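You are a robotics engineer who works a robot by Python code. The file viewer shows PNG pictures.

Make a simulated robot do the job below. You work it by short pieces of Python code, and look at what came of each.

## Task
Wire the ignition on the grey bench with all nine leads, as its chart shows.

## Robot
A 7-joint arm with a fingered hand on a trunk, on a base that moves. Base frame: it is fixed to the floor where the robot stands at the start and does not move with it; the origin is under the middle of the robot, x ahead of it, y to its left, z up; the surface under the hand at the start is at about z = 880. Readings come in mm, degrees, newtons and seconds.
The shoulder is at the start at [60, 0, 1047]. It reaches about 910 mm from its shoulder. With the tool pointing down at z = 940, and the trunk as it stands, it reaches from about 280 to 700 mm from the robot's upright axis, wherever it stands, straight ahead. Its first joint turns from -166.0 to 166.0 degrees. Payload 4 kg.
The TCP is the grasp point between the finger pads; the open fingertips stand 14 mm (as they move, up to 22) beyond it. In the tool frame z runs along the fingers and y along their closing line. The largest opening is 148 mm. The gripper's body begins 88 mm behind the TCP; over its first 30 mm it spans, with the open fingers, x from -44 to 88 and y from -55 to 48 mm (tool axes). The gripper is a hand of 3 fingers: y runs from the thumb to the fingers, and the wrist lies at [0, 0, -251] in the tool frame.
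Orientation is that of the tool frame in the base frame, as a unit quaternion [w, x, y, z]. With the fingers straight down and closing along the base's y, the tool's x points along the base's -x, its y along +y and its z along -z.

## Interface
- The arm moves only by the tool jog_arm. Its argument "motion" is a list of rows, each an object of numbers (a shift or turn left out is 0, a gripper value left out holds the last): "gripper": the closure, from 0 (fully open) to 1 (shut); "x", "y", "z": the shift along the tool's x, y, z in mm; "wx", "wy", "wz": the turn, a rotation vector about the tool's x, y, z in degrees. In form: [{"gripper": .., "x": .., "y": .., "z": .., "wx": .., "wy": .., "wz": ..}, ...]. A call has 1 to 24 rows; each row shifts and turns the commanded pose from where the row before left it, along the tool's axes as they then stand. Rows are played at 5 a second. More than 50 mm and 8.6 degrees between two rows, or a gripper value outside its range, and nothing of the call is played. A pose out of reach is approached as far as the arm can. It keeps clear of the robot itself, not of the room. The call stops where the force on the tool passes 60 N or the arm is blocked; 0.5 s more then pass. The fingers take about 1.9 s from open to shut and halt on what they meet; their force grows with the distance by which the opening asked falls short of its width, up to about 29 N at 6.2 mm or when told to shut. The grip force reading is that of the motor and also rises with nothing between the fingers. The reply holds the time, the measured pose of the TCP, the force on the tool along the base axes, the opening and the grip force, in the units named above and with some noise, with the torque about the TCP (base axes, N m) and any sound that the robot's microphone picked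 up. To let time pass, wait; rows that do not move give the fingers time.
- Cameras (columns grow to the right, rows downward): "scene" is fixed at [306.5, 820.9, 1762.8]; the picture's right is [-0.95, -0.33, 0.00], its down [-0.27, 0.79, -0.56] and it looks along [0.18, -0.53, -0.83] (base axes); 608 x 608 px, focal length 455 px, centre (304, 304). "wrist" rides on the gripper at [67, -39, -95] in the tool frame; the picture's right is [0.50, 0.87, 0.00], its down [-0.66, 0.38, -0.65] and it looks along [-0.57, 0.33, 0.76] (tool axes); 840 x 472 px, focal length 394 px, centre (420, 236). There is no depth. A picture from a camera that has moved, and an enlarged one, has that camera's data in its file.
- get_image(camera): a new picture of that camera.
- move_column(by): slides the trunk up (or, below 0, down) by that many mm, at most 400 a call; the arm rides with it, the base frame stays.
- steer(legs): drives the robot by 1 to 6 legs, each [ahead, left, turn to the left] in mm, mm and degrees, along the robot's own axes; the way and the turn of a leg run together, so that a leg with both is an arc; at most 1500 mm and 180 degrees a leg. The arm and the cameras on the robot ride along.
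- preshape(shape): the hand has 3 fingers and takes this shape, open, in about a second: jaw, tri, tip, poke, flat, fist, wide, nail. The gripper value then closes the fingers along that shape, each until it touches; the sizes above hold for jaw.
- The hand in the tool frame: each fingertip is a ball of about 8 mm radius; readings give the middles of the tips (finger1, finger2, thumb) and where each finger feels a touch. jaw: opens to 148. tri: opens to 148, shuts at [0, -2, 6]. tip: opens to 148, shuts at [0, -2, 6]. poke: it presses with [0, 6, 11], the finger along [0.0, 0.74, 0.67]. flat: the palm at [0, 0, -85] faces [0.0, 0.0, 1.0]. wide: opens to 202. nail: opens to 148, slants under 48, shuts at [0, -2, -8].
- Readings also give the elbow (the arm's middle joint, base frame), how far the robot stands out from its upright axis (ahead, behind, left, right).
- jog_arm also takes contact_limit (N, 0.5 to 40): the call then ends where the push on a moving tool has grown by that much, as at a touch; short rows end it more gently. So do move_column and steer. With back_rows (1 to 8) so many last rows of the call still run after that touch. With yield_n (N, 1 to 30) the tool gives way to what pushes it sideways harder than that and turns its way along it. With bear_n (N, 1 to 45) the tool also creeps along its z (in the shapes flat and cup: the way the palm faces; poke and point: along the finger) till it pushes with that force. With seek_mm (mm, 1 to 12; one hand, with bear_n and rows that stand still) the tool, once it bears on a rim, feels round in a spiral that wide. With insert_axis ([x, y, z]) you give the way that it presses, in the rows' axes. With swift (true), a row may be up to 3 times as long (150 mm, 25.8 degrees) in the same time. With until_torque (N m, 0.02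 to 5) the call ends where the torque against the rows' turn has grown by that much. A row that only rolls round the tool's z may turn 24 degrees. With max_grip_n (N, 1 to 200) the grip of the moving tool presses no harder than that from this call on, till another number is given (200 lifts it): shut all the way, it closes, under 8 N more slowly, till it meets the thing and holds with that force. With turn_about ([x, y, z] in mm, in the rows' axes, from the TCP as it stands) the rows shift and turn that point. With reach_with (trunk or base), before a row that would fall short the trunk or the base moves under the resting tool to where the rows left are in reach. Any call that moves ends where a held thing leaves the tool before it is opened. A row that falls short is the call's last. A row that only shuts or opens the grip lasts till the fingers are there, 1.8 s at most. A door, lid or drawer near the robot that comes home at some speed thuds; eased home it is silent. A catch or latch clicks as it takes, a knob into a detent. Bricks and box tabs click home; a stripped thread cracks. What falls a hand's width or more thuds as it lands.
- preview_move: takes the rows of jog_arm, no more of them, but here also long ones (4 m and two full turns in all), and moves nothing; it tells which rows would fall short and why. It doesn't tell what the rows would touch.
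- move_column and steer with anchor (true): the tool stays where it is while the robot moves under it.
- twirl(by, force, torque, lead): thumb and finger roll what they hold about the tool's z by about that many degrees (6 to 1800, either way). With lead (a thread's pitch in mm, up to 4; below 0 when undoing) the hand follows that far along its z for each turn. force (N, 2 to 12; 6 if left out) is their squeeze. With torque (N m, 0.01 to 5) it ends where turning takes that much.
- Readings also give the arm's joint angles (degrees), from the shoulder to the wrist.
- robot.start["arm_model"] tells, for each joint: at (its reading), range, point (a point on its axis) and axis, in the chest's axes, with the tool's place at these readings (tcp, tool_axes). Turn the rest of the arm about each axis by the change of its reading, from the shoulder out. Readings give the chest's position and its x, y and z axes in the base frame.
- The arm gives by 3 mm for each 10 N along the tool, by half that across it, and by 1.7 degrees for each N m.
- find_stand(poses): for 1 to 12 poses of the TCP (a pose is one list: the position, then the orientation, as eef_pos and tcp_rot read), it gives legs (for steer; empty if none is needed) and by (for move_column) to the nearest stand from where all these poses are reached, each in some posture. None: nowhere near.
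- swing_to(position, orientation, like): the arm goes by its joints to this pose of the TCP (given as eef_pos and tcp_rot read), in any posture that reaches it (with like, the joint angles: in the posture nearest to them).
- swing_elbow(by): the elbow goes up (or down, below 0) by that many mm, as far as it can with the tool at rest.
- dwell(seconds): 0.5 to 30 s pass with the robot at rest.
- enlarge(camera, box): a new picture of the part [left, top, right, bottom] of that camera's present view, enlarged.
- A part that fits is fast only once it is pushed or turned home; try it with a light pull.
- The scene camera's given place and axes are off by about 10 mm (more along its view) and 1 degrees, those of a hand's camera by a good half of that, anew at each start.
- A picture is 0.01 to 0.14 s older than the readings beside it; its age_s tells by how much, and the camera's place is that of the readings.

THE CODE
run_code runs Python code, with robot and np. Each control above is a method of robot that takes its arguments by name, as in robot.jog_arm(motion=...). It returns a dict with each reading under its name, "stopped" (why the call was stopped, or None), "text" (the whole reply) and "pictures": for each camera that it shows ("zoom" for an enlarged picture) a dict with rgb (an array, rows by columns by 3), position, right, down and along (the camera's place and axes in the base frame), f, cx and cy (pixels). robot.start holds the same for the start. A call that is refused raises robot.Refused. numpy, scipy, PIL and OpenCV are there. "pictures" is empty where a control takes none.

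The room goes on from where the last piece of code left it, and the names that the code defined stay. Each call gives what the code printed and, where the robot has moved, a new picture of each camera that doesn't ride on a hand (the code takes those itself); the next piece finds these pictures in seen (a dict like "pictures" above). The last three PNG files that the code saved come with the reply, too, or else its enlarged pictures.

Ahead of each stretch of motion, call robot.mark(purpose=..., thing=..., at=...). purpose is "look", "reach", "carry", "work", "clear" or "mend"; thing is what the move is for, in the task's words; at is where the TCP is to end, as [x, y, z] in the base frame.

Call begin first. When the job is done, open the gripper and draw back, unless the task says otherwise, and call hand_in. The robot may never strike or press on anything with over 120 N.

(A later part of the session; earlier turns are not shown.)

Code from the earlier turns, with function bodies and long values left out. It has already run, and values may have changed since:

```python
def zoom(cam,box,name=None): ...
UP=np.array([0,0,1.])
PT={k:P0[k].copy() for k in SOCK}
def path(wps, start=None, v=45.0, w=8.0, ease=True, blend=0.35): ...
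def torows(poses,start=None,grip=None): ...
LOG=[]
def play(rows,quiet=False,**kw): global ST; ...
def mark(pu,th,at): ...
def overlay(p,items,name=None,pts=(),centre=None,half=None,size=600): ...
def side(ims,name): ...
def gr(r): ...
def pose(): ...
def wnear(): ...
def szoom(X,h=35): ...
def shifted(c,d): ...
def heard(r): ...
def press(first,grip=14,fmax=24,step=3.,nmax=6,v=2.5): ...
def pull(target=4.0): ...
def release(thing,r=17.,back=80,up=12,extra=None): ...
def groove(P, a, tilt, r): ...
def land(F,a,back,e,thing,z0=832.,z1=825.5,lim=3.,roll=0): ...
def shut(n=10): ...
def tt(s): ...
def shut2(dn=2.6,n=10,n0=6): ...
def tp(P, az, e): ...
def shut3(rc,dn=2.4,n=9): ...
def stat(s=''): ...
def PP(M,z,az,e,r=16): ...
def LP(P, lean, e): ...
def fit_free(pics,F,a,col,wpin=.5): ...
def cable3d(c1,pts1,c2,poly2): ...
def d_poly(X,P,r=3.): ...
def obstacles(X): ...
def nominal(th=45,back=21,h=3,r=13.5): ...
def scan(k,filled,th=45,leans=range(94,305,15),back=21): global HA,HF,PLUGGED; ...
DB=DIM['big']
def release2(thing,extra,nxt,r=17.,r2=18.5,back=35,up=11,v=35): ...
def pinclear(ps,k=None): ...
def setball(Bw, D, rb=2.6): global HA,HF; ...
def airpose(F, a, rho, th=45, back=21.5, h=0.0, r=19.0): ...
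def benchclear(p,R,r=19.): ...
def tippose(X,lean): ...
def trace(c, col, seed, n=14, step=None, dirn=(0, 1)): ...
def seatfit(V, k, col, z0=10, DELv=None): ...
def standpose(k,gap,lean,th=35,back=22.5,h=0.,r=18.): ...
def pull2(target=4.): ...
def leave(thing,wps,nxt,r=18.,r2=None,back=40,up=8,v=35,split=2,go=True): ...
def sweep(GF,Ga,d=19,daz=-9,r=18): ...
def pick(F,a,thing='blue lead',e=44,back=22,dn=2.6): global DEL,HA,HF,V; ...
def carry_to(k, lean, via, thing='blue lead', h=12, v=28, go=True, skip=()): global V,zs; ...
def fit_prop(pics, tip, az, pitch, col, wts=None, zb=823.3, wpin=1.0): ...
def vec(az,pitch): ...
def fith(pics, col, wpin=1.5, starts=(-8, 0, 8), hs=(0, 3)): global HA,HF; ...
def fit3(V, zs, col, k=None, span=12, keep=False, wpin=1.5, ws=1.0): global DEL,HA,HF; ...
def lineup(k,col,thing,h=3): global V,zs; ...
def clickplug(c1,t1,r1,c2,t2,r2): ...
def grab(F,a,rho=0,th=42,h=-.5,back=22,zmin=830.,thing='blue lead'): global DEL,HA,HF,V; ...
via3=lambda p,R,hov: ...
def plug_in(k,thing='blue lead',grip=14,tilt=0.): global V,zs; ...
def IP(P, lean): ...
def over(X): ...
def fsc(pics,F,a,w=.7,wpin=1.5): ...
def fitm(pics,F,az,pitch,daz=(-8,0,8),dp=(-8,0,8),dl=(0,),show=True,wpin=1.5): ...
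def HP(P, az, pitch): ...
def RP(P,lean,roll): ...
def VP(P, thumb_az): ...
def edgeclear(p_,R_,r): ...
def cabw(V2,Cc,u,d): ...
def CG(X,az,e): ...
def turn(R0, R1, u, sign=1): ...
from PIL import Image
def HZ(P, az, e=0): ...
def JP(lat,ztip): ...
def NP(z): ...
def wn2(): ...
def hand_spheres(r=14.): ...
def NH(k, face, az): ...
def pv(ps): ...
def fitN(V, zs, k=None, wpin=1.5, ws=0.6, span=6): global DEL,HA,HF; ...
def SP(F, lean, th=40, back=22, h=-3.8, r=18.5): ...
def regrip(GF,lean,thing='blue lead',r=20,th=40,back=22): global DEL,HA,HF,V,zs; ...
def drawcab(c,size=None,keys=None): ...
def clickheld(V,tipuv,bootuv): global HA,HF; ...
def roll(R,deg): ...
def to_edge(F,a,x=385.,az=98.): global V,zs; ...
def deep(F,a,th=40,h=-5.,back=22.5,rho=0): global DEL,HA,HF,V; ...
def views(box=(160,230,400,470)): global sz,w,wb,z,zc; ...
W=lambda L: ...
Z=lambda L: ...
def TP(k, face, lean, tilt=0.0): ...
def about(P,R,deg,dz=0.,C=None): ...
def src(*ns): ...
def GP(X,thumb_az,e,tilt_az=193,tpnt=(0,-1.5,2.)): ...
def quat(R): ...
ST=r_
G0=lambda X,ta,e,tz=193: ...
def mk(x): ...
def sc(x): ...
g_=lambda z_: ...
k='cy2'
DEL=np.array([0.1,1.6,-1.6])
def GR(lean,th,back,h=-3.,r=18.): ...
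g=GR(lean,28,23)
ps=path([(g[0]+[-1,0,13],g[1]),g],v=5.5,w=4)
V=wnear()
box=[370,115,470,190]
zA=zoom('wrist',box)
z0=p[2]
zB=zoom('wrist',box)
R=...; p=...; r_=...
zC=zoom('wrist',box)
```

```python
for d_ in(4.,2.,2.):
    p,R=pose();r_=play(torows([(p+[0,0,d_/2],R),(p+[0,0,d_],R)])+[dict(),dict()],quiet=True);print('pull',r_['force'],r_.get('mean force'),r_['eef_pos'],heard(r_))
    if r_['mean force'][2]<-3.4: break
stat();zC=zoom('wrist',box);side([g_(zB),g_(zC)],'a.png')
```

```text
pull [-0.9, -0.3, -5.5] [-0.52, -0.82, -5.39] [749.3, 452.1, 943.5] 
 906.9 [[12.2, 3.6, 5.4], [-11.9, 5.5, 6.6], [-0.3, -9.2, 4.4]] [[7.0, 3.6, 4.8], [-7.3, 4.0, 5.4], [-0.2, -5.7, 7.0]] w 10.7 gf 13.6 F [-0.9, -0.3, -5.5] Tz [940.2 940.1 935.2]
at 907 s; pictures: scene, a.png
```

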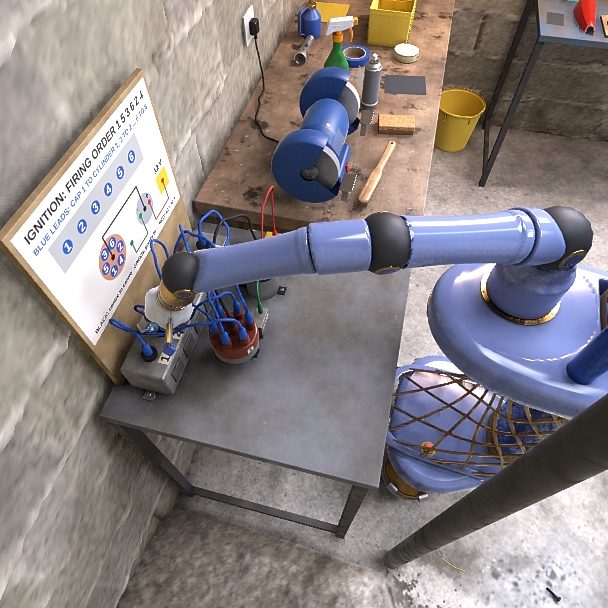

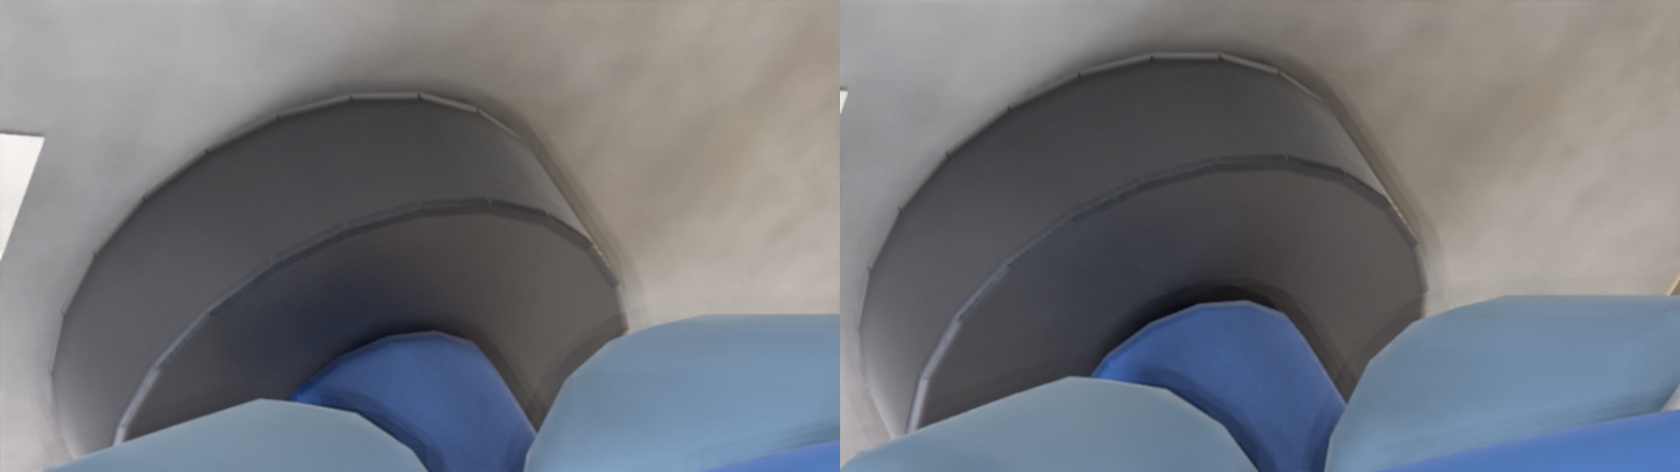

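```python
r_=robot.dwell(seconds=1.0);print('dwell',r_['force'],r_.get('mean force'),r_['eef_pos']);zD=zoom('wrist',box)
p,R=pose();r_=play(torows([(p+[0,0,1.2],R),(p+[0,0,2.4],R)])+[dict(),dict()],quiet=True);print('pull',r_['force'],r_.get('mean force'),r_['eef_pos'],heard(r_))
stat();zE=zoom('wrist',box);side([g_(zD),g_(zE)],'a.png')
```

```text
dwell [-0.4, -0.7, -4.5] [-0.56, -0.65, -4.4] [749.3, 452.0, 943.8]
pull [-0.7, -1.3, -8.2] [-0.25, -0.37, -10.08] [750.4, 452.0, 947.3] 
 909.2 [[12.2, 3.4, 5.5], [-14.7, 4.6, 6.6], [1.0, -9.1, 5.0]] [[6.9, 3.7, 6.0], [-7.8, 4.2, 6.4], [0.5, -5.4, 8.1]] w 8.7 gf 5.9 F [-0.7, -1.3, -8.2] Tz [943.5 943.1 938.1]
at 909 s; pictures: scene, a.png
```

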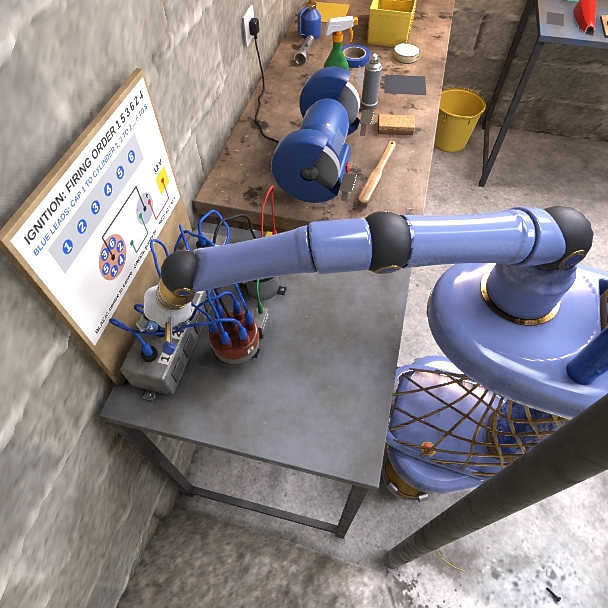

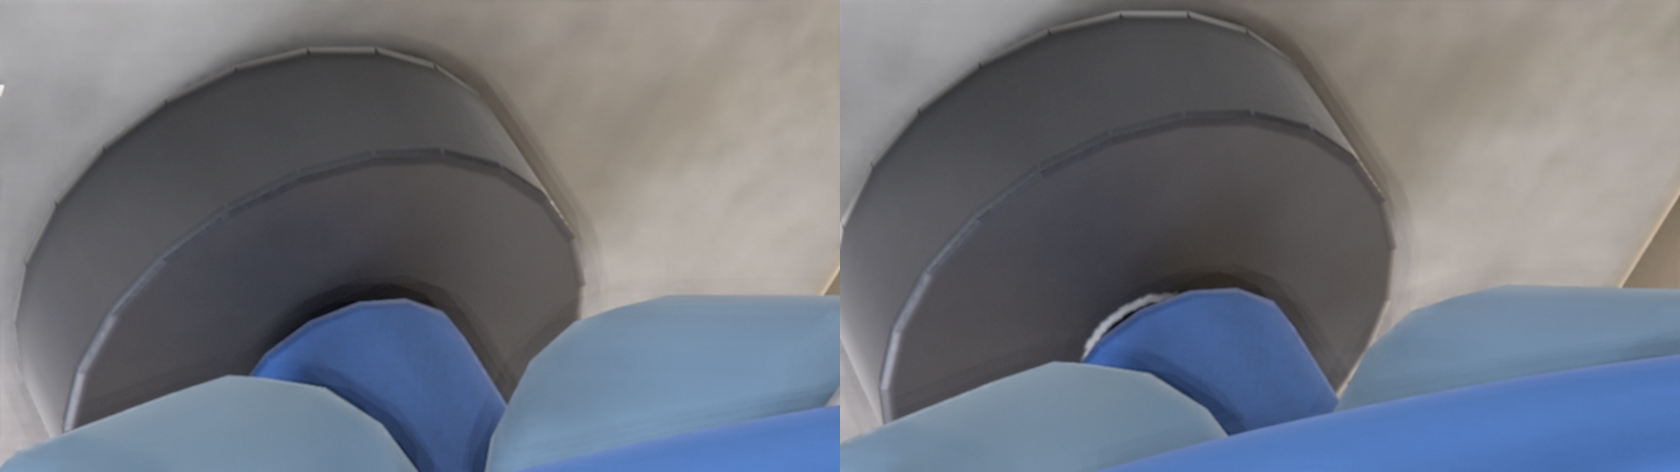

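```python
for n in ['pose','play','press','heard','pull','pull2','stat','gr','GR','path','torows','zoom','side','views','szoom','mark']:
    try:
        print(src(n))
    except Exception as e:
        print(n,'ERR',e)
print(pose())
```

```text
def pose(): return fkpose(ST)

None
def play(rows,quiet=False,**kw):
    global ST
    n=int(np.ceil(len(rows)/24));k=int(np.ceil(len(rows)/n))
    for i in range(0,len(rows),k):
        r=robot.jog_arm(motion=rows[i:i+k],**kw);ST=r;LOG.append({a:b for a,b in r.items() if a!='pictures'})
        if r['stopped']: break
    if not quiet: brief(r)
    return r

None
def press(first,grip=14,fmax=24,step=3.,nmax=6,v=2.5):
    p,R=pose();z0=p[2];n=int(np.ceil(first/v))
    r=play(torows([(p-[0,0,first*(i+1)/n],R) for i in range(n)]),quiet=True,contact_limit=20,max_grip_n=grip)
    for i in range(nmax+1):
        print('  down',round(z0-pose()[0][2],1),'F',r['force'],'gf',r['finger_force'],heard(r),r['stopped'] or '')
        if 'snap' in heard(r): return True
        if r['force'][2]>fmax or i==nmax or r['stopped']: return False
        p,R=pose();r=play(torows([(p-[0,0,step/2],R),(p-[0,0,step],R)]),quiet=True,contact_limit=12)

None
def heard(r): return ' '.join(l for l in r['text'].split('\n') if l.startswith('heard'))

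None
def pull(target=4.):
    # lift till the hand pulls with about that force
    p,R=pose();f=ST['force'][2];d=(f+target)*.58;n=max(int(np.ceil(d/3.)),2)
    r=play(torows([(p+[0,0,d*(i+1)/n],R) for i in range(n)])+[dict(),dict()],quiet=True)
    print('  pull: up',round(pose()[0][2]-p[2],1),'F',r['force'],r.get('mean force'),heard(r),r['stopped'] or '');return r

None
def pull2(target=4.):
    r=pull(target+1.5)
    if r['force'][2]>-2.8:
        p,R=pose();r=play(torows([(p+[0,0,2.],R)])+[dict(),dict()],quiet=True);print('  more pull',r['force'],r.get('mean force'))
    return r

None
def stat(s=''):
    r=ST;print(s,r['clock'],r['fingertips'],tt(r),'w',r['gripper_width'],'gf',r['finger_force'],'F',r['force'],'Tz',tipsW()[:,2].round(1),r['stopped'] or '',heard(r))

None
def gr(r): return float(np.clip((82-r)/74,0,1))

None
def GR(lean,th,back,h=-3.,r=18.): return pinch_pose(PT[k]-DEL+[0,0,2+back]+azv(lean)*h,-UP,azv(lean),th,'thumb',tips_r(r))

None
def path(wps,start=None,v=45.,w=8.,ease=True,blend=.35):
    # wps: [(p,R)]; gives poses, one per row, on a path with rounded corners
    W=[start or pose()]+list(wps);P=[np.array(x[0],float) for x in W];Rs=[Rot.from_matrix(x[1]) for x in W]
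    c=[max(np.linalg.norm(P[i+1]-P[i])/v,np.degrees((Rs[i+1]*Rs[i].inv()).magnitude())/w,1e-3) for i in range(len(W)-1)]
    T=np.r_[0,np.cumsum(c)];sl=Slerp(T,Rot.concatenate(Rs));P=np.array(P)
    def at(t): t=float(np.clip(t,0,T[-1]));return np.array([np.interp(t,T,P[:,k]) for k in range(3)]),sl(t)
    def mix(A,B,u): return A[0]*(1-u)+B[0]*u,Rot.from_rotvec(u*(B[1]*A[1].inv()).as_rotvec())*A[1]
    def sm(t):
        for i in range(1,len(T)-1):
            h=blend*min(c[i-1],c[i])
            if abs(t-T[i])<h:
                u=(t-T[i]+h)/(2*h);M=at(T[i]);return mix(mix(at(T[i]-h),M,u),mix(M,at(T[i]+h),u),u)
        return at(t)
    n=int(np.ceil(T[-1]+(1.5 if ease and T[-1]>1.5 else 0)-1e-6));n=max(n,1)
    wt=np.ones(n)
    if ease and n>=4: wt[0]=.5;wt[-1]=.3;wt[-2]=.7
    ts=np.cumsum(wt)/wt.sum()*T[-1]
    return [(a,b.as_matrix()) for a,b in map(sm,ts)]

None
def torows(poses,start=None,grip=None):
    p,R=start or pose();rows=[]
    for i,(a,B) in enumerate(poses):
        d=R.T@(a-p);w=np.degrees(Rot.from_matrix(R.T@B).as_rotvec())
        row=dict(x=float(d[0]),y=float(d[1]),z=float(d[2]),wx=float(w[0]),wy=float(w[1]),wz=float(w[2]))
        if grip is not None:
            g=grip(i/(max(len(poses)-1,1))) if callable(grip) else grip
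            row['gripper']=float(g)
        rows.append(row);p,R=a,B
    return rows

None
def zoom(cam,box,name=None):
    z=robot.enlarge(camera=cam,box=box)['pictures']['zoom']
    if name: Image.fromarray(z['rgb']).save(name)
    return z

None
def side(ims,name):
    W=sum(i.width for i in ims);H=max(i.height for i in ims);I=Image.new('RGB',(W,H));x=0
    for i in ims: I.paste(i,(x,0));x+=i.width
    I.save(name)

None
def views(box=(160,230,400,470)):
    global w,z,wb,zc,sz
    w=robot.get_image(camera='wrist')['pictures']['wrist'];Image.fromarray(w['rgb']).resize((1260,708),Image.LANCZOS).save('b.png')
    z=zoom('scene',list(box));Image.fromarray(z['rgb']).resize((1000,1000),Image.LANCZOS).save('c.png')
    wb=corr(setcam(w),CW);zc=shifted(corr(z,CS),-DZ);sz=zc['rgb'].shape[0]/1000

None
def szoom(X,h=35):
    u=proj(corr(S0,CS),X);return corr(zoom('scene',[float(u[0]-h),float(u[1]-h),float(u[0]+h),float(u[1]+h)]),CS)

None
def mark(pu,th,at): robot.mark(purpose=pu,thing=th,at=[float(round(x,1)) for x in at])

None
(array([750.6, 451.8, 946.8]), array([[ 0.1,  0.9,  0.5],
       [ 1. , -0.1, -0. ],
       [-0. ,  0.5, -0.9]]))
at 909 s; pictures: none, as the robot has not moved
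```

```python
stat('now')
print(ST['text'])
box=[370,115,470,190]
z1=zoom('wrist',box)
w=robot.get_image(camera='wrist')['pictures']['wrist']
Image.fromarray(w['rgb']).resize((1260,708),Image.LANCZOS).save('b.png')
im=g_(z1); print(type(im))
side([im],'a.png')
zz=szoom(PT['cy2']+[0,0,8],25); Image.fromarray(zz['rgb']).resize((900,900),Image.LANCZOS).save('c.png')
```

```text
now 909.2 [[12.2, 3.4, 5.5], [-14.7, 4.6, 6.6], [1.0, -9.1, 5.0]] [[6.9, 3.7, 6.0], [-7.8, 4.2, 6.4], [0.5, -5.4, 8.1]] w 8.7 gf 5.9 F [-0.7, -1.3, -8.2] Tz [943.5 943.1 938.1]  
clock: 909.2
eef_pos: [750.4, 452.0, 947.3]
tcp_rot: [0.175, 0.709, 0.664, 0.164]
force: [-0.7, -1.3, -8.2]
mean force: [-0.25, -0.37, -10.08]
moment: [0.0, 0.06, -0.02]
gripper_width: 8.7
finger_force: 5.9
shape: jaw
fingertips: [[12.2, 3.4, 5.5], [-14.7, 4.6, 6.6], [1.0, -9.1, 5.0]]
touch: [[6.9, 3.7, 6.0], [-7.8, 4.2, 6.4], [0.5, -5.4, 8.1]]
joint angles: [-33.2, 72.4, -23.9, 35.0, 9.8, 50.3, 29.4]
elbow: [332.3, 338.8, 1219.5]
joints allow a turn about the tool's z of: [150.0, -210.0]
trunk travel left (down, up): [-583.0, 7.0]
robot x, y, heading: [-11.3, 168.2, -0.2]
stands out: [784.0, 298.0, 382.0, 289.0]
chest position: [-10.4, 173.0, 1148.4]
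chest axes: [[1.0, -0.0032, -0.0009], [0.0032, 1.0, -0.0004], [0.0009, 0.0004, 1.0]]
<class 'PIL.Image.Image'>
at 909 s; pictures: b.png, a.png, c.png
```

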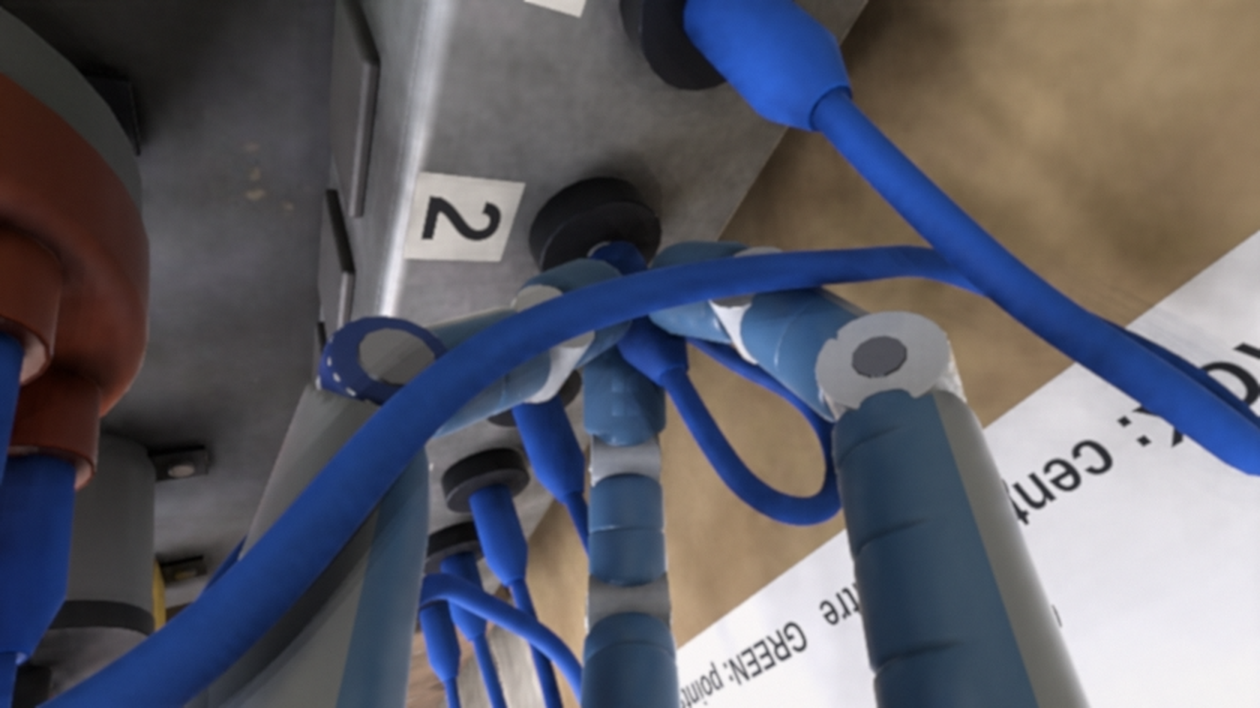

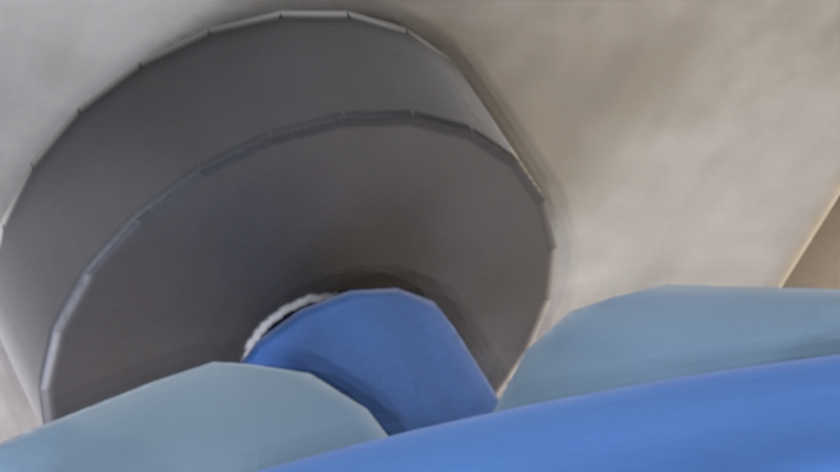

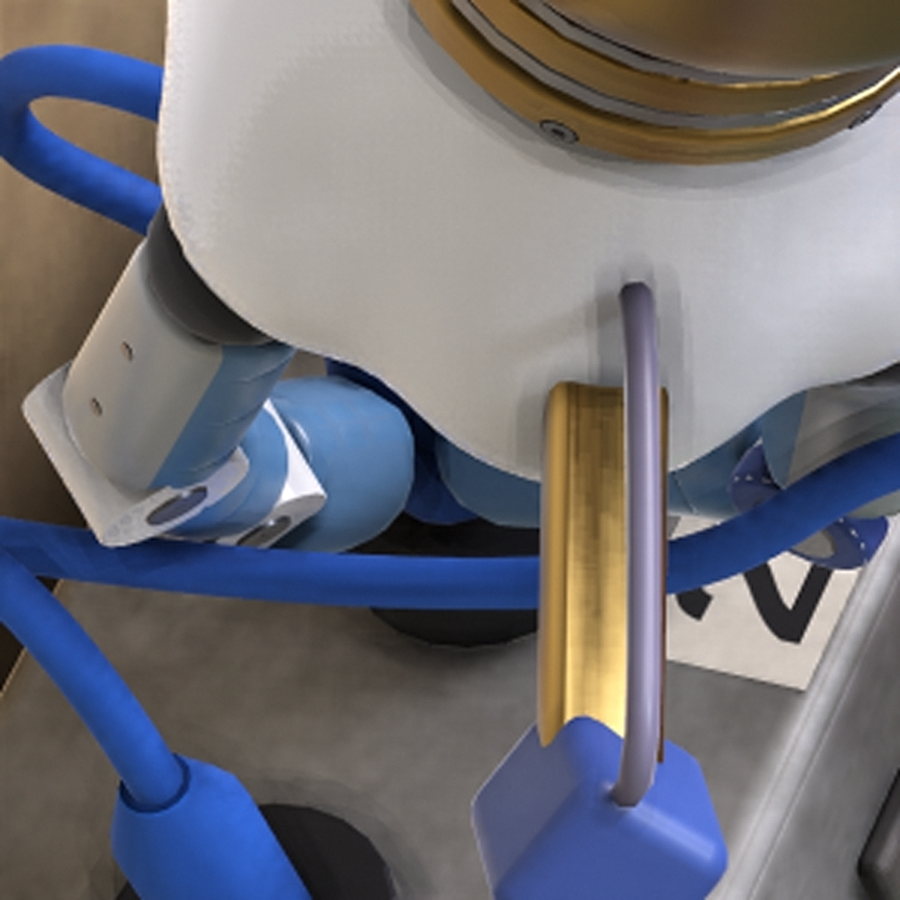

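```python
for i,r in enumerate(LOG):
    h=heard(r) if 'text' in r else ''
    if h and 'snap' in h:
        print('---',i,h)
        for j in range(max(i-2,0),min(i+3,len(LOG))):
            q=LOG[j];print('   ',j,q['clock'],q['eef_pos'],'F',q['force'],q.get('mean force'),'gf',q['finger_force'],'w',q['gripper_width'])
print()
for j in range(len(LOG)-16,len(LOG)):
    q=LOG[j];print('   ',j,q['clock'],q['eef_pos'],'F',q['force'],q.get('mean force'),'M',q['moment'],'gf',q['finger_force'],'w',q['gripper_width'],heard(q))
```

```text
--- 88 heard: snap
    86 216.4 [574.2, 318.0, 895.5] F [-0.6, 0.1, -0.3] None gf 9.2 w 11.7
    87 218.4 [573.8, 317.1, 889.7] F [-0.6, 0.9, 0.7] None gf 8.7 w 11.5
    88 219.6 [574.1, 317.7, 884.1] F [-2.4, -0.5, 9.1] None gf 13.8 w 11.5
    89 220.7 [574.1, 317.1, 884.8] F [-2.7, -0.3, -4.9] [-1.48, 1.06, -5.35] gf 13.5 w 10.6
    90 222.4 [531.1, 303.7, 965.1] F [0.0, 0.1, 0.0] None gf 0.0 w 15.9
--- 99 heard: snap
    97 239.7 [599.9, 402.7, 965.6] F [-0.7, 0.1, 1.9] None gf 8.8 w 17.1
    98 241.7 [599.5, 401.8, 946.8] F [-1.8, 1.5, 9.8] None gf 13.8 w 16.7
    99 242.5 [597.7, 401.6, 944.7] F [0.2, 1.0, 10.0] None gf 14.2 w 16.6
    100 243.7 [600.3, 401.4, 946.9] F [0.6, 0.9, -1.6] [0.18, 1.85, -2.01] gf 13.9 w 16.6
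    101 244.6 [600.6, 401.7, 946.8] F [-1.4, 1.6, -6.8] [-1.81, 1.36, -7.5] gf 13.2 w 15.7
--- 126 heard: snap
    124 283.4 [608.5, 218.9, 955.6] F [-1.6, 0.5, 10.2] None gf 15.9 w 10.0
    125 284.1 [608.8, 217.4, 954.0] F [-0.8, 0.6, 12.1] None gf 16.1 w 10.0
    126 285.0 [608.9, 217.4, 951.5] F [-1.2, 0.5, 14.3] None gf 16.2 w 10.0
    127 286.7 [611.6, 218.6, 954.7] F [-2.6, -0.5, -2.0] [-2.28, -0.46, -1.47] gf 16.3 w 8.6
    128 287.4 [611.9, 218.8, 955.1] F [-2.0, -1.0, -3.8] [-2.59, -0.17, -4.89] gf 16.2 w 8.5
--- 145 heard: snap
    143 321.1 [634.7, 425.9, 968.1] F [-0.1, -0.6, 4.0] None gf 8.9 w 15.4
    144 323.2 [632.9, 426.4, 948.3] F [-2.9, -0.3, 14.4] None gf 13.7 w 15.4
    145 324.2 [634.6, 427.6, 945.1] F [-3.7, -1.9, 15.7] None gf 14.2 w 15.4
    146 325.7 [636.0, 426.7, 947.4] F [-2.0, 2.1, -6.8] [-1.66, 1.65, -7.05] gf 14.3 w 14.0
    147 328.6 [584.2, 438.1, 1028.4] F [0.2, 0.3, -0.1] None gf 0.1 w 21.0
--- 160 heard: snap
    158 364.1 [753.5, 389.7, 941.5] F [1.3, -0.8, 12.7] None gf 13.3 w 15.4
    159 364.9 [753.6, 388.1, 939.8] F [0.0, -0.3, 12.0] None gf 13.9 w 15.4
    160 365.6 [752.4, 387.5, 937.3] F [0.1, -0.9, 12.6] None gf 14.1 w 15.4
    161 366.9 [753.8, 388.4, 938.8] F [0.3, -0.3, -1.9] [0.62, 0.11, -1.83] gf 14.2 w 15.0
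    162 367.6 [753.7, 388.4, 939.3] F [1.8, -1.4, -5.2] [2.46, -0.88, -5.27] gf 14.1 w 14.9
--- 183 heard: snap
    181 418.7 [642.2, 380.2, 964.4] F [0.1, -0.4, 2.9] None gf 9.0 w 16.4
    182 420.8 [643.6, 379.3, 946.5] F [1.3, -0.9, 10.5] None gf 13.7 w 17.5
    183 421.6 [644.3, 378.0, 942.8] F [-0.6, -1.5, 12.1] None gf 13.8 w 17.3
    184 423.3 [643.7, 379.5, 945.6] F [-0.2, 0.2, -3.6] [0.08, -0.49, -3.2] gf 13.8 w 16.0
    185 426.8 [694.9, 518.9, 1059.1] F [-0.6, -1.0, -0.1] None gf 0.0 w 22.4
--- 252 heard: snap
    250 610.3 [763.4, 203.5, 937.4] F [-0.7, -0.4, 11.1] None gf 11.5 w 9.0
    251 611.1 [762.9, 203.2, 935.2] F [-0.8, 1.0, 10.7] None gf 11.4 w 9.0
    252 611.8 [763.0, 203.1, 933.2] F [0.0, 1.2, 11.9] None gf 11.2 w 8.9
    253 613.0 [764.7, 203.5, 934.7] F [0.4, 0.4, -3.3] [1.56, 0.36, -2.96] gf 9.9 w 8.8
    254 615.7 [752.6, 204.7, 955.9] F [1.4, 3.3, -3.2] None gf 1.7 w 13.1
--- 269 heard: snap
    267 650.3 [606.6, 364.0, 983.2] F [-0.4, -0.3, -1.0] None gf 9.1 w 12.6
    268 652.1 [606.6, 360.0, 965.3] F [-0.4, 0.3, 1.8] None gf 9.2 w 12.7
    269 654.0 [606.6, 361.0, 945.3] F [-3.2, -1.3, 10.8] None gf 13.1 w 12.6
    270 655.3 [608.1, 362.1, 948.0] F [-1.7, -1.6, -7.5] [-1.46, -0.93, -6.17] gf 12.4 w 12.7
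    271 659.0 [500.1, 321.8, 956.8] F [-1.0, -0.2, -0.4] None gf 0.0 w 19.1
--- 294 heard: snap
    292 693.3 [750.4, 446.4, 958.0] F [0.2, 0.5, 1.1] [0.38, 0.63, 0.47] gf 12.7 w 12.2
    293 695.0 [750.9, 446.9, 941.8] F [-1.3, 0.0, 9.5] None gf 13.4 w 12.9
    294 695.7 [750.5, 447.4, 940.9] F [-0.9, 1.3, 11.4] None gf 14.2 w 12.9
    295 697.5 [749.9, 447.3, 942.7] F [0.5, 1.9, -2.9] [0.61, 0.49, -0.06] gf 13.9 w 12.4
    296 698.5 [751.0, 447.8, 945.2] F [1.1, 2.4, -5.9] [0.52, 2.05, -5.93] gf 13.9 w 12.0
--- 317 heard: snap
    315 738.7 [571.1, 380.9, 984.9] F [-0.4, 0.4, -0.5] None gf 9.2 w 14.5
    316 740.6 [573.0, 380.5, 967.6] F [-0.3, 0.9, 3.0] None gf 9.1 w 14.5
    317 742.5 [571.5, 380.3, 946.1] F [-3.9, -0.7, 12.2] None gf 13.6 w 15.1
    318 743.9 [572.2, 380.1, 949.4] F [-0.9, -0.1, -6.0] [-0.55, -0.52, -5.37] gf 14.0 w 14.1
    319 747.6 [443.8, 340.1, 940.8] F [0.5, -0.5, -0.2] None gf 0.1 w 18.8
--- 328 heard: snap
    326 762.6 [763.0, 323.4, 979.2] F [-0.2, 0.2, -0.2] None gf 9.4 w 16.3
    327 764.4 [761.4, 322.1, 958.2] F [-0.9, -0.2, 1.5] None gf 8.8 w 16.3
    328 766.4 [761.8, 321.8, 937.8] F [-0.8, 1.1, 9.7] None gf 13.4 w 16.9
    329 767.8 [762.0, 323.1, 938.7] F [-0.3, 0.0, -4.4] [-0.04, -0.02, -3.33] gf 14.4 w 16.4
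    330 770.9 [745.9, 272.8, 1119.7] F [0.7, -0.4, -0.5] None gf 0.0 w 20.2
--- 344 heard: snap
    342 796.7 [601.7, 448.8, 965.6] F [-0.5, -0.2, 1.6] None gf 8.9 w 17.2
    343 798.8 [599.1, 448.4, 945.2] F [1.8, -0.6, 10.2] None gf 13.7 w 16.0
    344 799.5 [600.1, 448.5, 944.0] F [1.8, -2.0, 13.4] None gf 13.8 w 18.2
    345 800.9 [600.6, 448.0, 945.7] F [3.8, -2.4, -3.7] [2.67, -2.0, -4.14] gf 13.6 w 17.8
    346 803.9 [515.4, 475.4, 958.6] F [0.4, 0.2, 0.4] None gf 0.1 w 18.5
--- 357 heard: snap
    355 822.7 [762.4, 259.9, 960.8] F [-0.1, 0.0, 2.0] None gf 9.1 w 14.9
    356 824.9 [761.4, 259.5, 940.9] F [1.9, 0.7, 11.6] None gf 13.9 w 15.7
    357 825.5 [762.9, 260.3, 937.4] F [0.2, -0.7, 13.5] None gf 13.8 w 15.7
    358 826.8 [762.8, 260.9, 938.6] F [2.6, 1.5, -3.4] [3.15, 0.59, -2.7] gf 13.7 w 15.2
    359 827.6 [761.9, 260.0, 939.7] F [2.3, 0.8, -5.6] [3.19, 0.48, -5.36] gf 14.0 w 14.9
--- 372 heard: snap
    370 856.6 [568.3, 423.6, 982.8] F [0.3, 0.3, 0.1] None gf 8.8 w 15.6
    371 858.4 [567.9, 422.5, 965.7] F [1.0, -1.1, 3.0] None gf 9.2 w 15.7
    372 860.6 [568.5, 423.4, 944.1] F [0.5, -1.1, 10.1] None gf 14.2 w 15.2
    373 862.1 [569.1, 423.5, 946.0] F [1.7, -0.4, -4.0] [1.27, -0.94, -3.5] gf 14.4 w 14.4
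    374 864.6 [476.1, 446.0, 954.3] F [-1.3, 0.5, 0.9] None gf 0.0 w 17.5
--- 388 heard: snap
    386 887.5 [743.3, 511.4, 955.0] F [0.2, 1.4, 3.4] None gf 9.2 w 15.1
    387 889.5 [744.2, 511.7, 936.1] F [1.2, 0.7, 10.1] None gf 13.9 w 14.5
    388 890.2 [744.3, 511.1, 933.6] F [-0.8, -1.0, 11.4] None gf 14.0 w 14.5
    389 891.6 [744.1, 510.9, 934.8] F [0.7, 0.4, -2.6] [1.19, 0.56, -1.59] gf 14.0 w 14.2
    390 892.3 [744.1, 510.9, 934.9] F [1.6, 0.8, -3.5] [2.29, 0.7, -3.03] gf 14.0 w 14.1

    387 889.5 [744.2, 511.7, 936.1] F [1.2, 0.7, 10.1] None M [0.02, -0.12, -0.01] gf 13.9 w 14.5 
    388 890.2 [744.3, 511.1, 933.6] F [-0.8, -1.0, 11.4] None M [0.01, -0.05, -0.02] gf 14.0 w 14.5 heard: snap
    389 891.6 [744.1, 510.9, 934.8] F [0.7, 0.4, -2.6] [1.19, 0.56, -1.59] M [0.05, 0.0, -0.02] gf 14.0 w 14.2 
    390 892.3 [744.1, 510.9, 934.9] F [1.6, 0.8, -3.5] [2.29, 0.7, -3.03] M [-0.03, 0.03, -0.02] gf 14.0 w 14.1 
    391 893.0 [744.7, 512.1, 936.6] F [0.5, 0.0, -8.7] [0.52, -0.2, -8.37] M [-0.01, 0.07, -0.04] gf 14.1 w 13.9 
    392 895.1 [685.1, 531.6, 945.5] F [0.1, -0.1, -0.4] None M [-0.01, 0.0, 0.01] gf 0.0 w 21.2 
    393 897.9 [740.5, 448.5, 966.8] F [-1.1, 0.8, 0.0] None M [0.01, 0.02, -0.03] gf 0.1 w 21.2 
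    394 899.6 [748.3, 451.6, 942.1] F [-0.2, 0.0, -0.4] None M [-0.01, -0.02, 0.0] gf 0.1 w 21.2 
    395 901.1 [748.5, 451.5, 942.2] F [0.3, -0.8, 0.6] [0.77, 0.05, 0.23] M [-0.03, -0.01, 0.03] gf 13.7 w 11.7 
    396 902.3 [750.1, 450.8, 940.2] F [-0.6, -1.8, 10.1] None M [-0.1, -0.04, -0.02] gf 13.3 w 11.6 
    397 903.0 [748.4, 450.4, 939.7] F [-1.8, -2.4, 13.2] None M [-0.07, -0.06, -0.04] gf 13.9 w 11.7 
    398 903.6 [748.0, 450.5, 939.2] F [-1.8, -2.1, 16.9] None M [-0.16, -0.07, -0.06] gf 13.7 w 12.0 
    399 904.8 [749.9, 451.7, 940.0] F [-0.8, -0.7, 0.7] [0.82, -0.86, 0.74] M [-0.09, 0.0, 0.0] gf 13.5 w 11.4 
    400 906.1 [750.0, 451.9, 940.3] F [-0.4, -1.5, 0.8] [-0.17, -1.57, 0.04] M [-0.1, 0.09, -0.03] gf 14.4 w 11.3 
    401 906.9 [749.3, 452.1, 943.5] F [-0.9, -0.3, -5.5] [-0.52, -0.82, -5.39] M [0.01, 0.06, 0.0] gf 13.6 w 10.7 
    402 909.2 [750.4, 452.0, 947.3] F [-0.7, -1.3, -8.2] [-0.25, -0.37, -10.08] M [0.0, 0.06, -0.02] gf 5.9 w 8.7
at 909 s; pictures: none, as the robot has not moved
```

```python
mark('mend','blue lead plug at cylinder 2',[749,451.5,943])
p,R=pose()
rows=torows([(p-[0,0,3],R),(p-[0,0,6],R),(p-[0.5,0.2,8],R),(p-[1,0.4,10],R)])
rows[2]['gripper']=gr(16.);rows[3]['gripper']=gr(16.)
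r=play(rows,quiet=True);stat('open');print(r['eef_pos'],r['force'])
z1=zoom('wrist',box);side([g_(z1)],'a.png')
w=robot.get_image(camera='wrist')['pictures']['wrist']
Image.fromarray(w['rgb']).resize((1260,708),Image.LANCZOS).save('b.png')
print(GR(176,28,3)[0] if isinstance(GR(176,28,3),tuple) else GR(176,28,3))
```

```text
open 911.2 [[15.3, 8.5, 6.3], [-14.0, 8.1, 6.1], [-0.3, -16.1, 6.2]] [[7.8, 9.0, 6.8], [-7.1, 8.1, 6.2], None] w 15.7 gf 0.1 F [-0.5, 0.7, 0.7] Tz [937.  936.9 925.5]  
[748.3, 450.8, 938.4] [-0.5, 0.7, 0.7]
[748.4 450.  922.3]
at 911 s; pictures: scene, a.png, b.png
```

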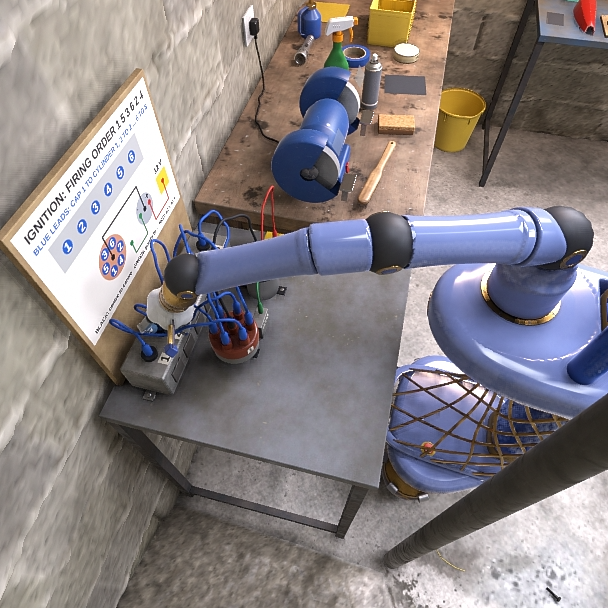

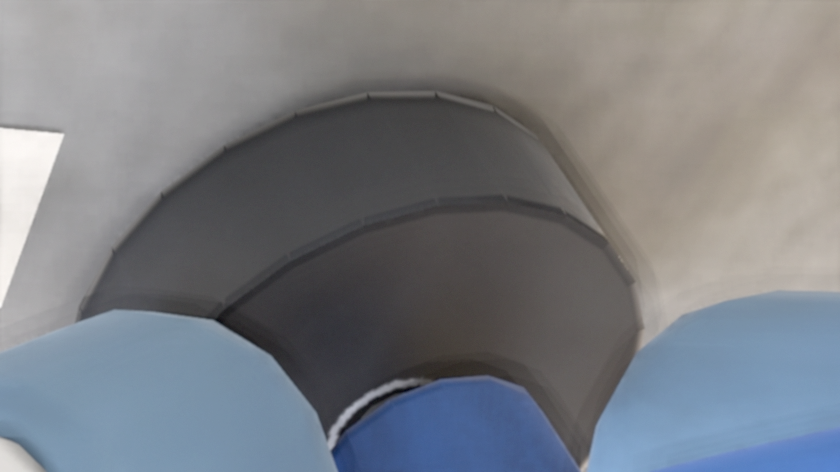

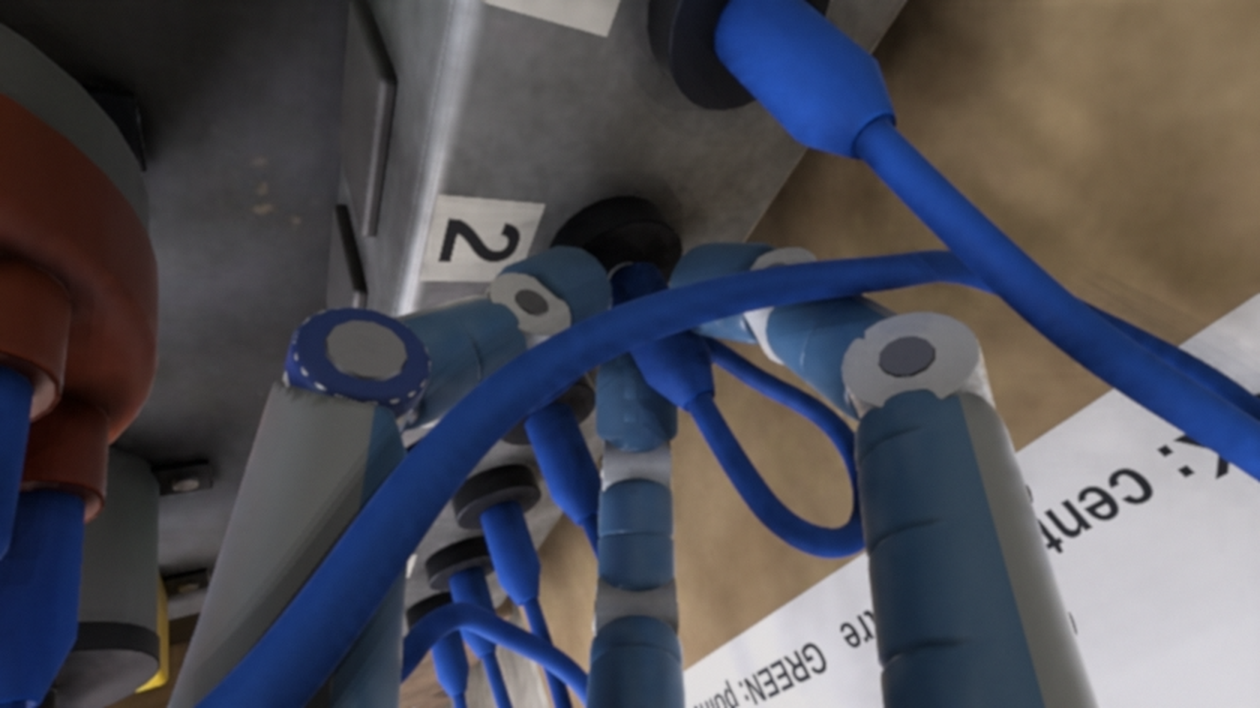

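```python
p,R=pose()
rows=torows([(p+[0.3,0.4,2.5],R)],grip=gr(14.))+[dict(gripper=gr(10.)),dict(),dict()]
r=play(rows,quiet=True,max_grip_n=16);stat('shut');print(r['eef_pos'],r['force'])
p0_,R0_=pose()
if r['finger_force']>10:
    mark('mend','blue lead plug at cylinder 2',p0_+[0,0,9])
    r=play(torows([(p0_+[0,0,1.5*(i+1)],R0_) for i in range(6)])+[dict(),dict()],quiet=True);stat('lift');print(r['eef_pos'],r['force'],r.get('mean force'))
box2=[360,105,480,215]
z1=zoom('wrist',box2);side([g_(z1)],'a.png')
w=robot.get_image(camera='wrist')['pictures']['wrist']
Image.fromarray(w['rgb']).resize((1260,708),Image.LANCZOS).save('b.png')
```

```text
shut 912.2 [[12.7, 4.3, 4.5], [-11.5, 4.6, 4.8], [-0.4, -7.7, 2.1]] [[8.1, 4.4, 4.9], [-7.1, 4.9, 4.9], [-0.1, -4.0, 5.9]] w 13.8 gf 16.0 F [1.7, 0.1, -1.2] Tz [937.3 937.2 933.8]  
[750.1, 450.5, 938.3] [1.7, 0.1, -1.2]
lift 913.9 [[12.8, 4.7, 5.4], [-12.7, 4.2, 5.7], [-0.4, -8.6, 3.7]] [[6.6, 4.0, 4.7], [-6.2, 4.1, 5.9], [0.3, -4.6, 6.1]] w 11.4 gf 15.8 F [2.5, -0.5, -12.6] Tz [938.6 938.1 933.9]  
[749.6, 450.4, 942.7] [2.5, -0.5, -12.6] [2.65, -0.52, -12.37]
at 914 s; pictures: scene, a.png, b.png
```

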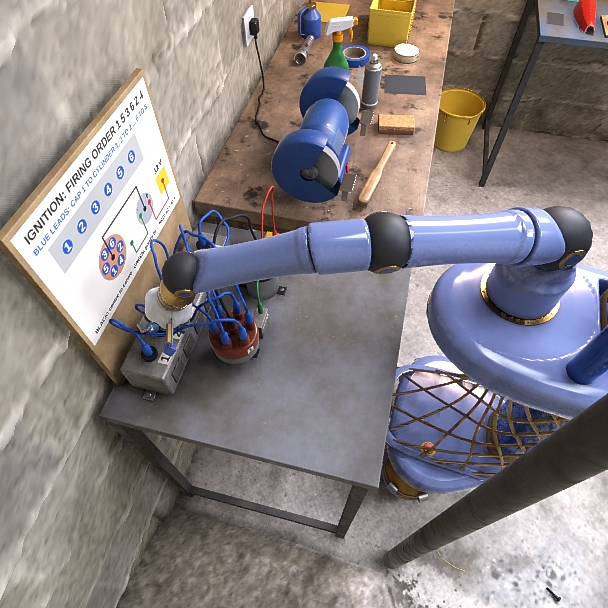

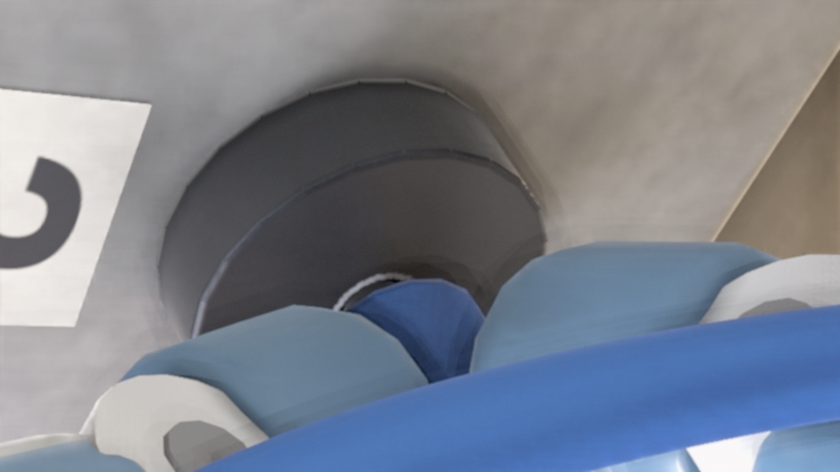

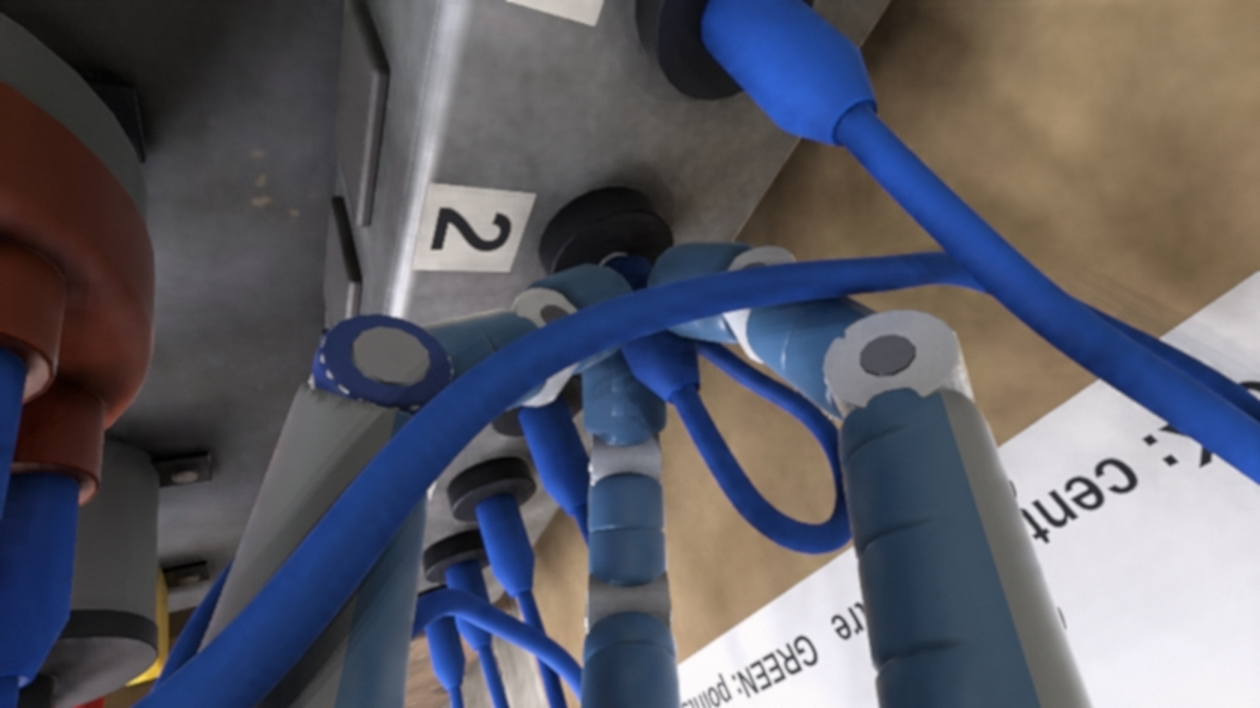

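```python
def gapzoom():
    z1=zoom('wrist',box);return g_(z1)
ims=[]
mark('mend','blue lead plug at cylinder 2',p0_+[0,0,10])
for i in range(3):
    p,R=pose()
    r=play(torows([(p+[0,0,1.],R),(p+[0,0,2.],R)]),quiet=True);stat('lift');print(r['eef_pos'],r['force'],r['moment'])
    ims.append(gapzoom())
    if r['force'][2]>-6 or r['finger_force']<10 or r['stopped']: break
side(ims,'a.png')
w=robot.get_image(camera='wrist')['pictures']['wrist']
Image.fromarray(w['rgb']).resize((1260,708),Image.LANCZOS).save('b.png')
```

```text
lift 914.6 [[12.8, 4.7, 5.4], [-12.7, 4.2, 5.7], [-0.4, -8.6, 3.7]] [[6.9, 4.1, 5.0], [-7.1, 4.3, 6.2], [-0.8, -4.1, 6.5]] w 11.3 gf 16.1 F [2.3, -1.4, -12.4] Tz [942.7 942.3 938. ]  
[749.4, 449.9, 947.4] [2.3, -1.4, -12.4] [-0.03, 0.04, -0.01]
lift 915.4 [[12.8, 4.7, 5.4], [-12.7, 4.2, 5.7], [-0.4, -8.6, 3.7]] [[6.3, 3.9, 4.9], [-6.6, 4.0, 6.1], [0.6, -3.8, 5.4]] w 11.0 gf 16.2 F [0.5, -1.7, -5.0] Tz [949.5 949.  944.8]  
[748.6, 450.7, 951.0] [0.5, -1.7, -5.0] [0.01, 0.05, -0.02]
at 915 s; pictures: scene, a.png, b.png
```

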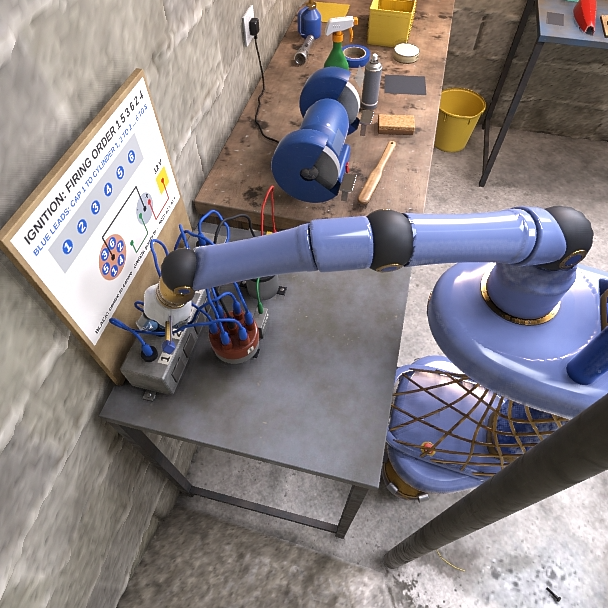

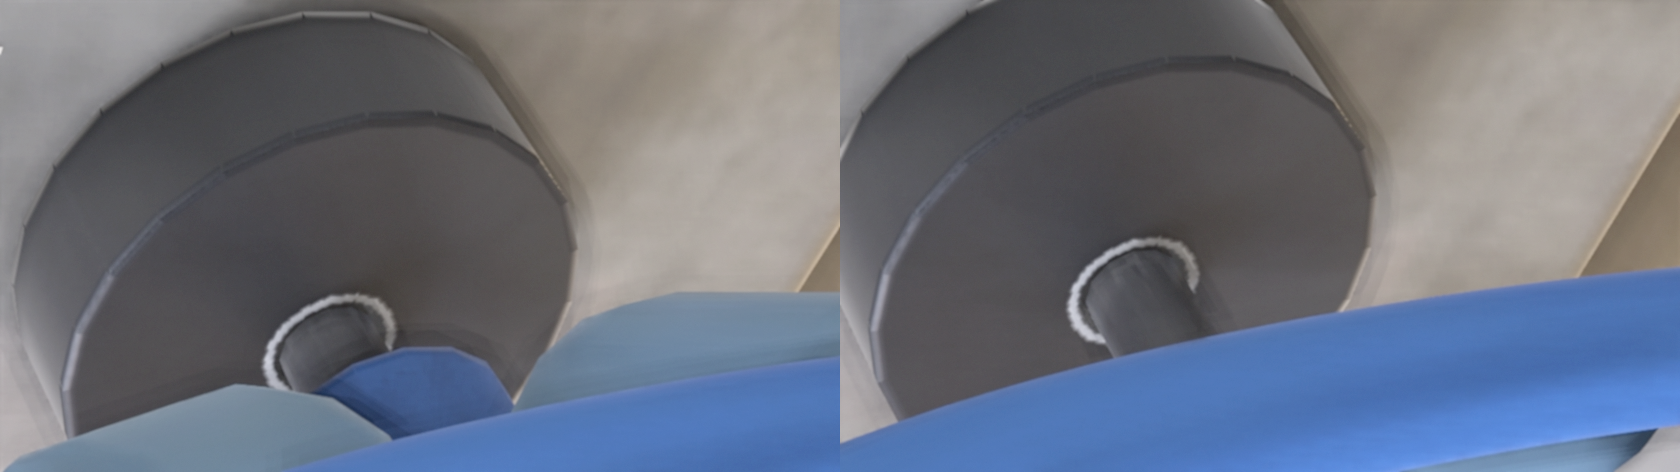

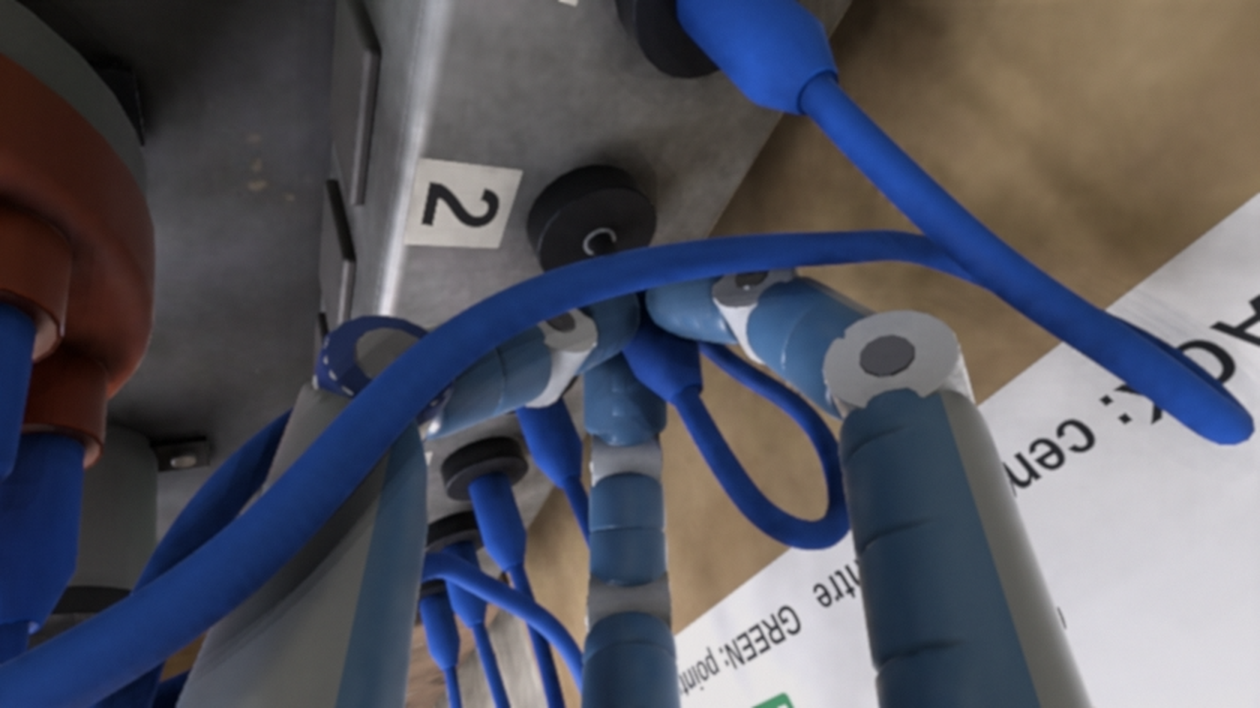

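```python
mark('work','blue lead plug at cylinder 2',[749.5,450.4,934.5])
ok=press(18,grip=16,fmax=20,step=3.,nmax=5);print(ok);stat('pressed');print(ST['eef_pos'])
side([gapzoom()],'a.png')
w=robot.get_image(camera='wrist')['pictures']['wrist']
Image.fromarray(w['rgb']).resize((1260,708),Image.LANCZOS).save('b.png')
```

```text
down 10.4 F [0.1, -2.0, 10.4] gf 16.1  
  down 13.2 F [-0.5, -1.5, 10.8] gf 15.7  
  down 15.4 F [-0.9, -1.3, 10.3] gf 15.5  
  down 16.9 F [-1.5, -1.3, 12.1] gf 16.2  
  down 18.3 F [-1.4, -1.4, 17.0] gf 15.9  
  down 19.2 F [-3.8, -2.8, 20.9] gf 16.3  
False
pressed 921.0 [[11.6, 6.0, 6.1], [-13.0, 6.4, 6.1], [0.2, -6.0, 1.4]] [[7.1, 6.3, 5.8], [-7.8, 6.6, 6.4], [-0.1, -1.3, 5.1]] w 11.1 gf 16.3 F [-3.8, -2.8, 20.9] Tz [930.5 930.6 928.8]  
[746.9, 450.3, 932.9]
at 921 s; pictures: scene, a.png, b.png
```

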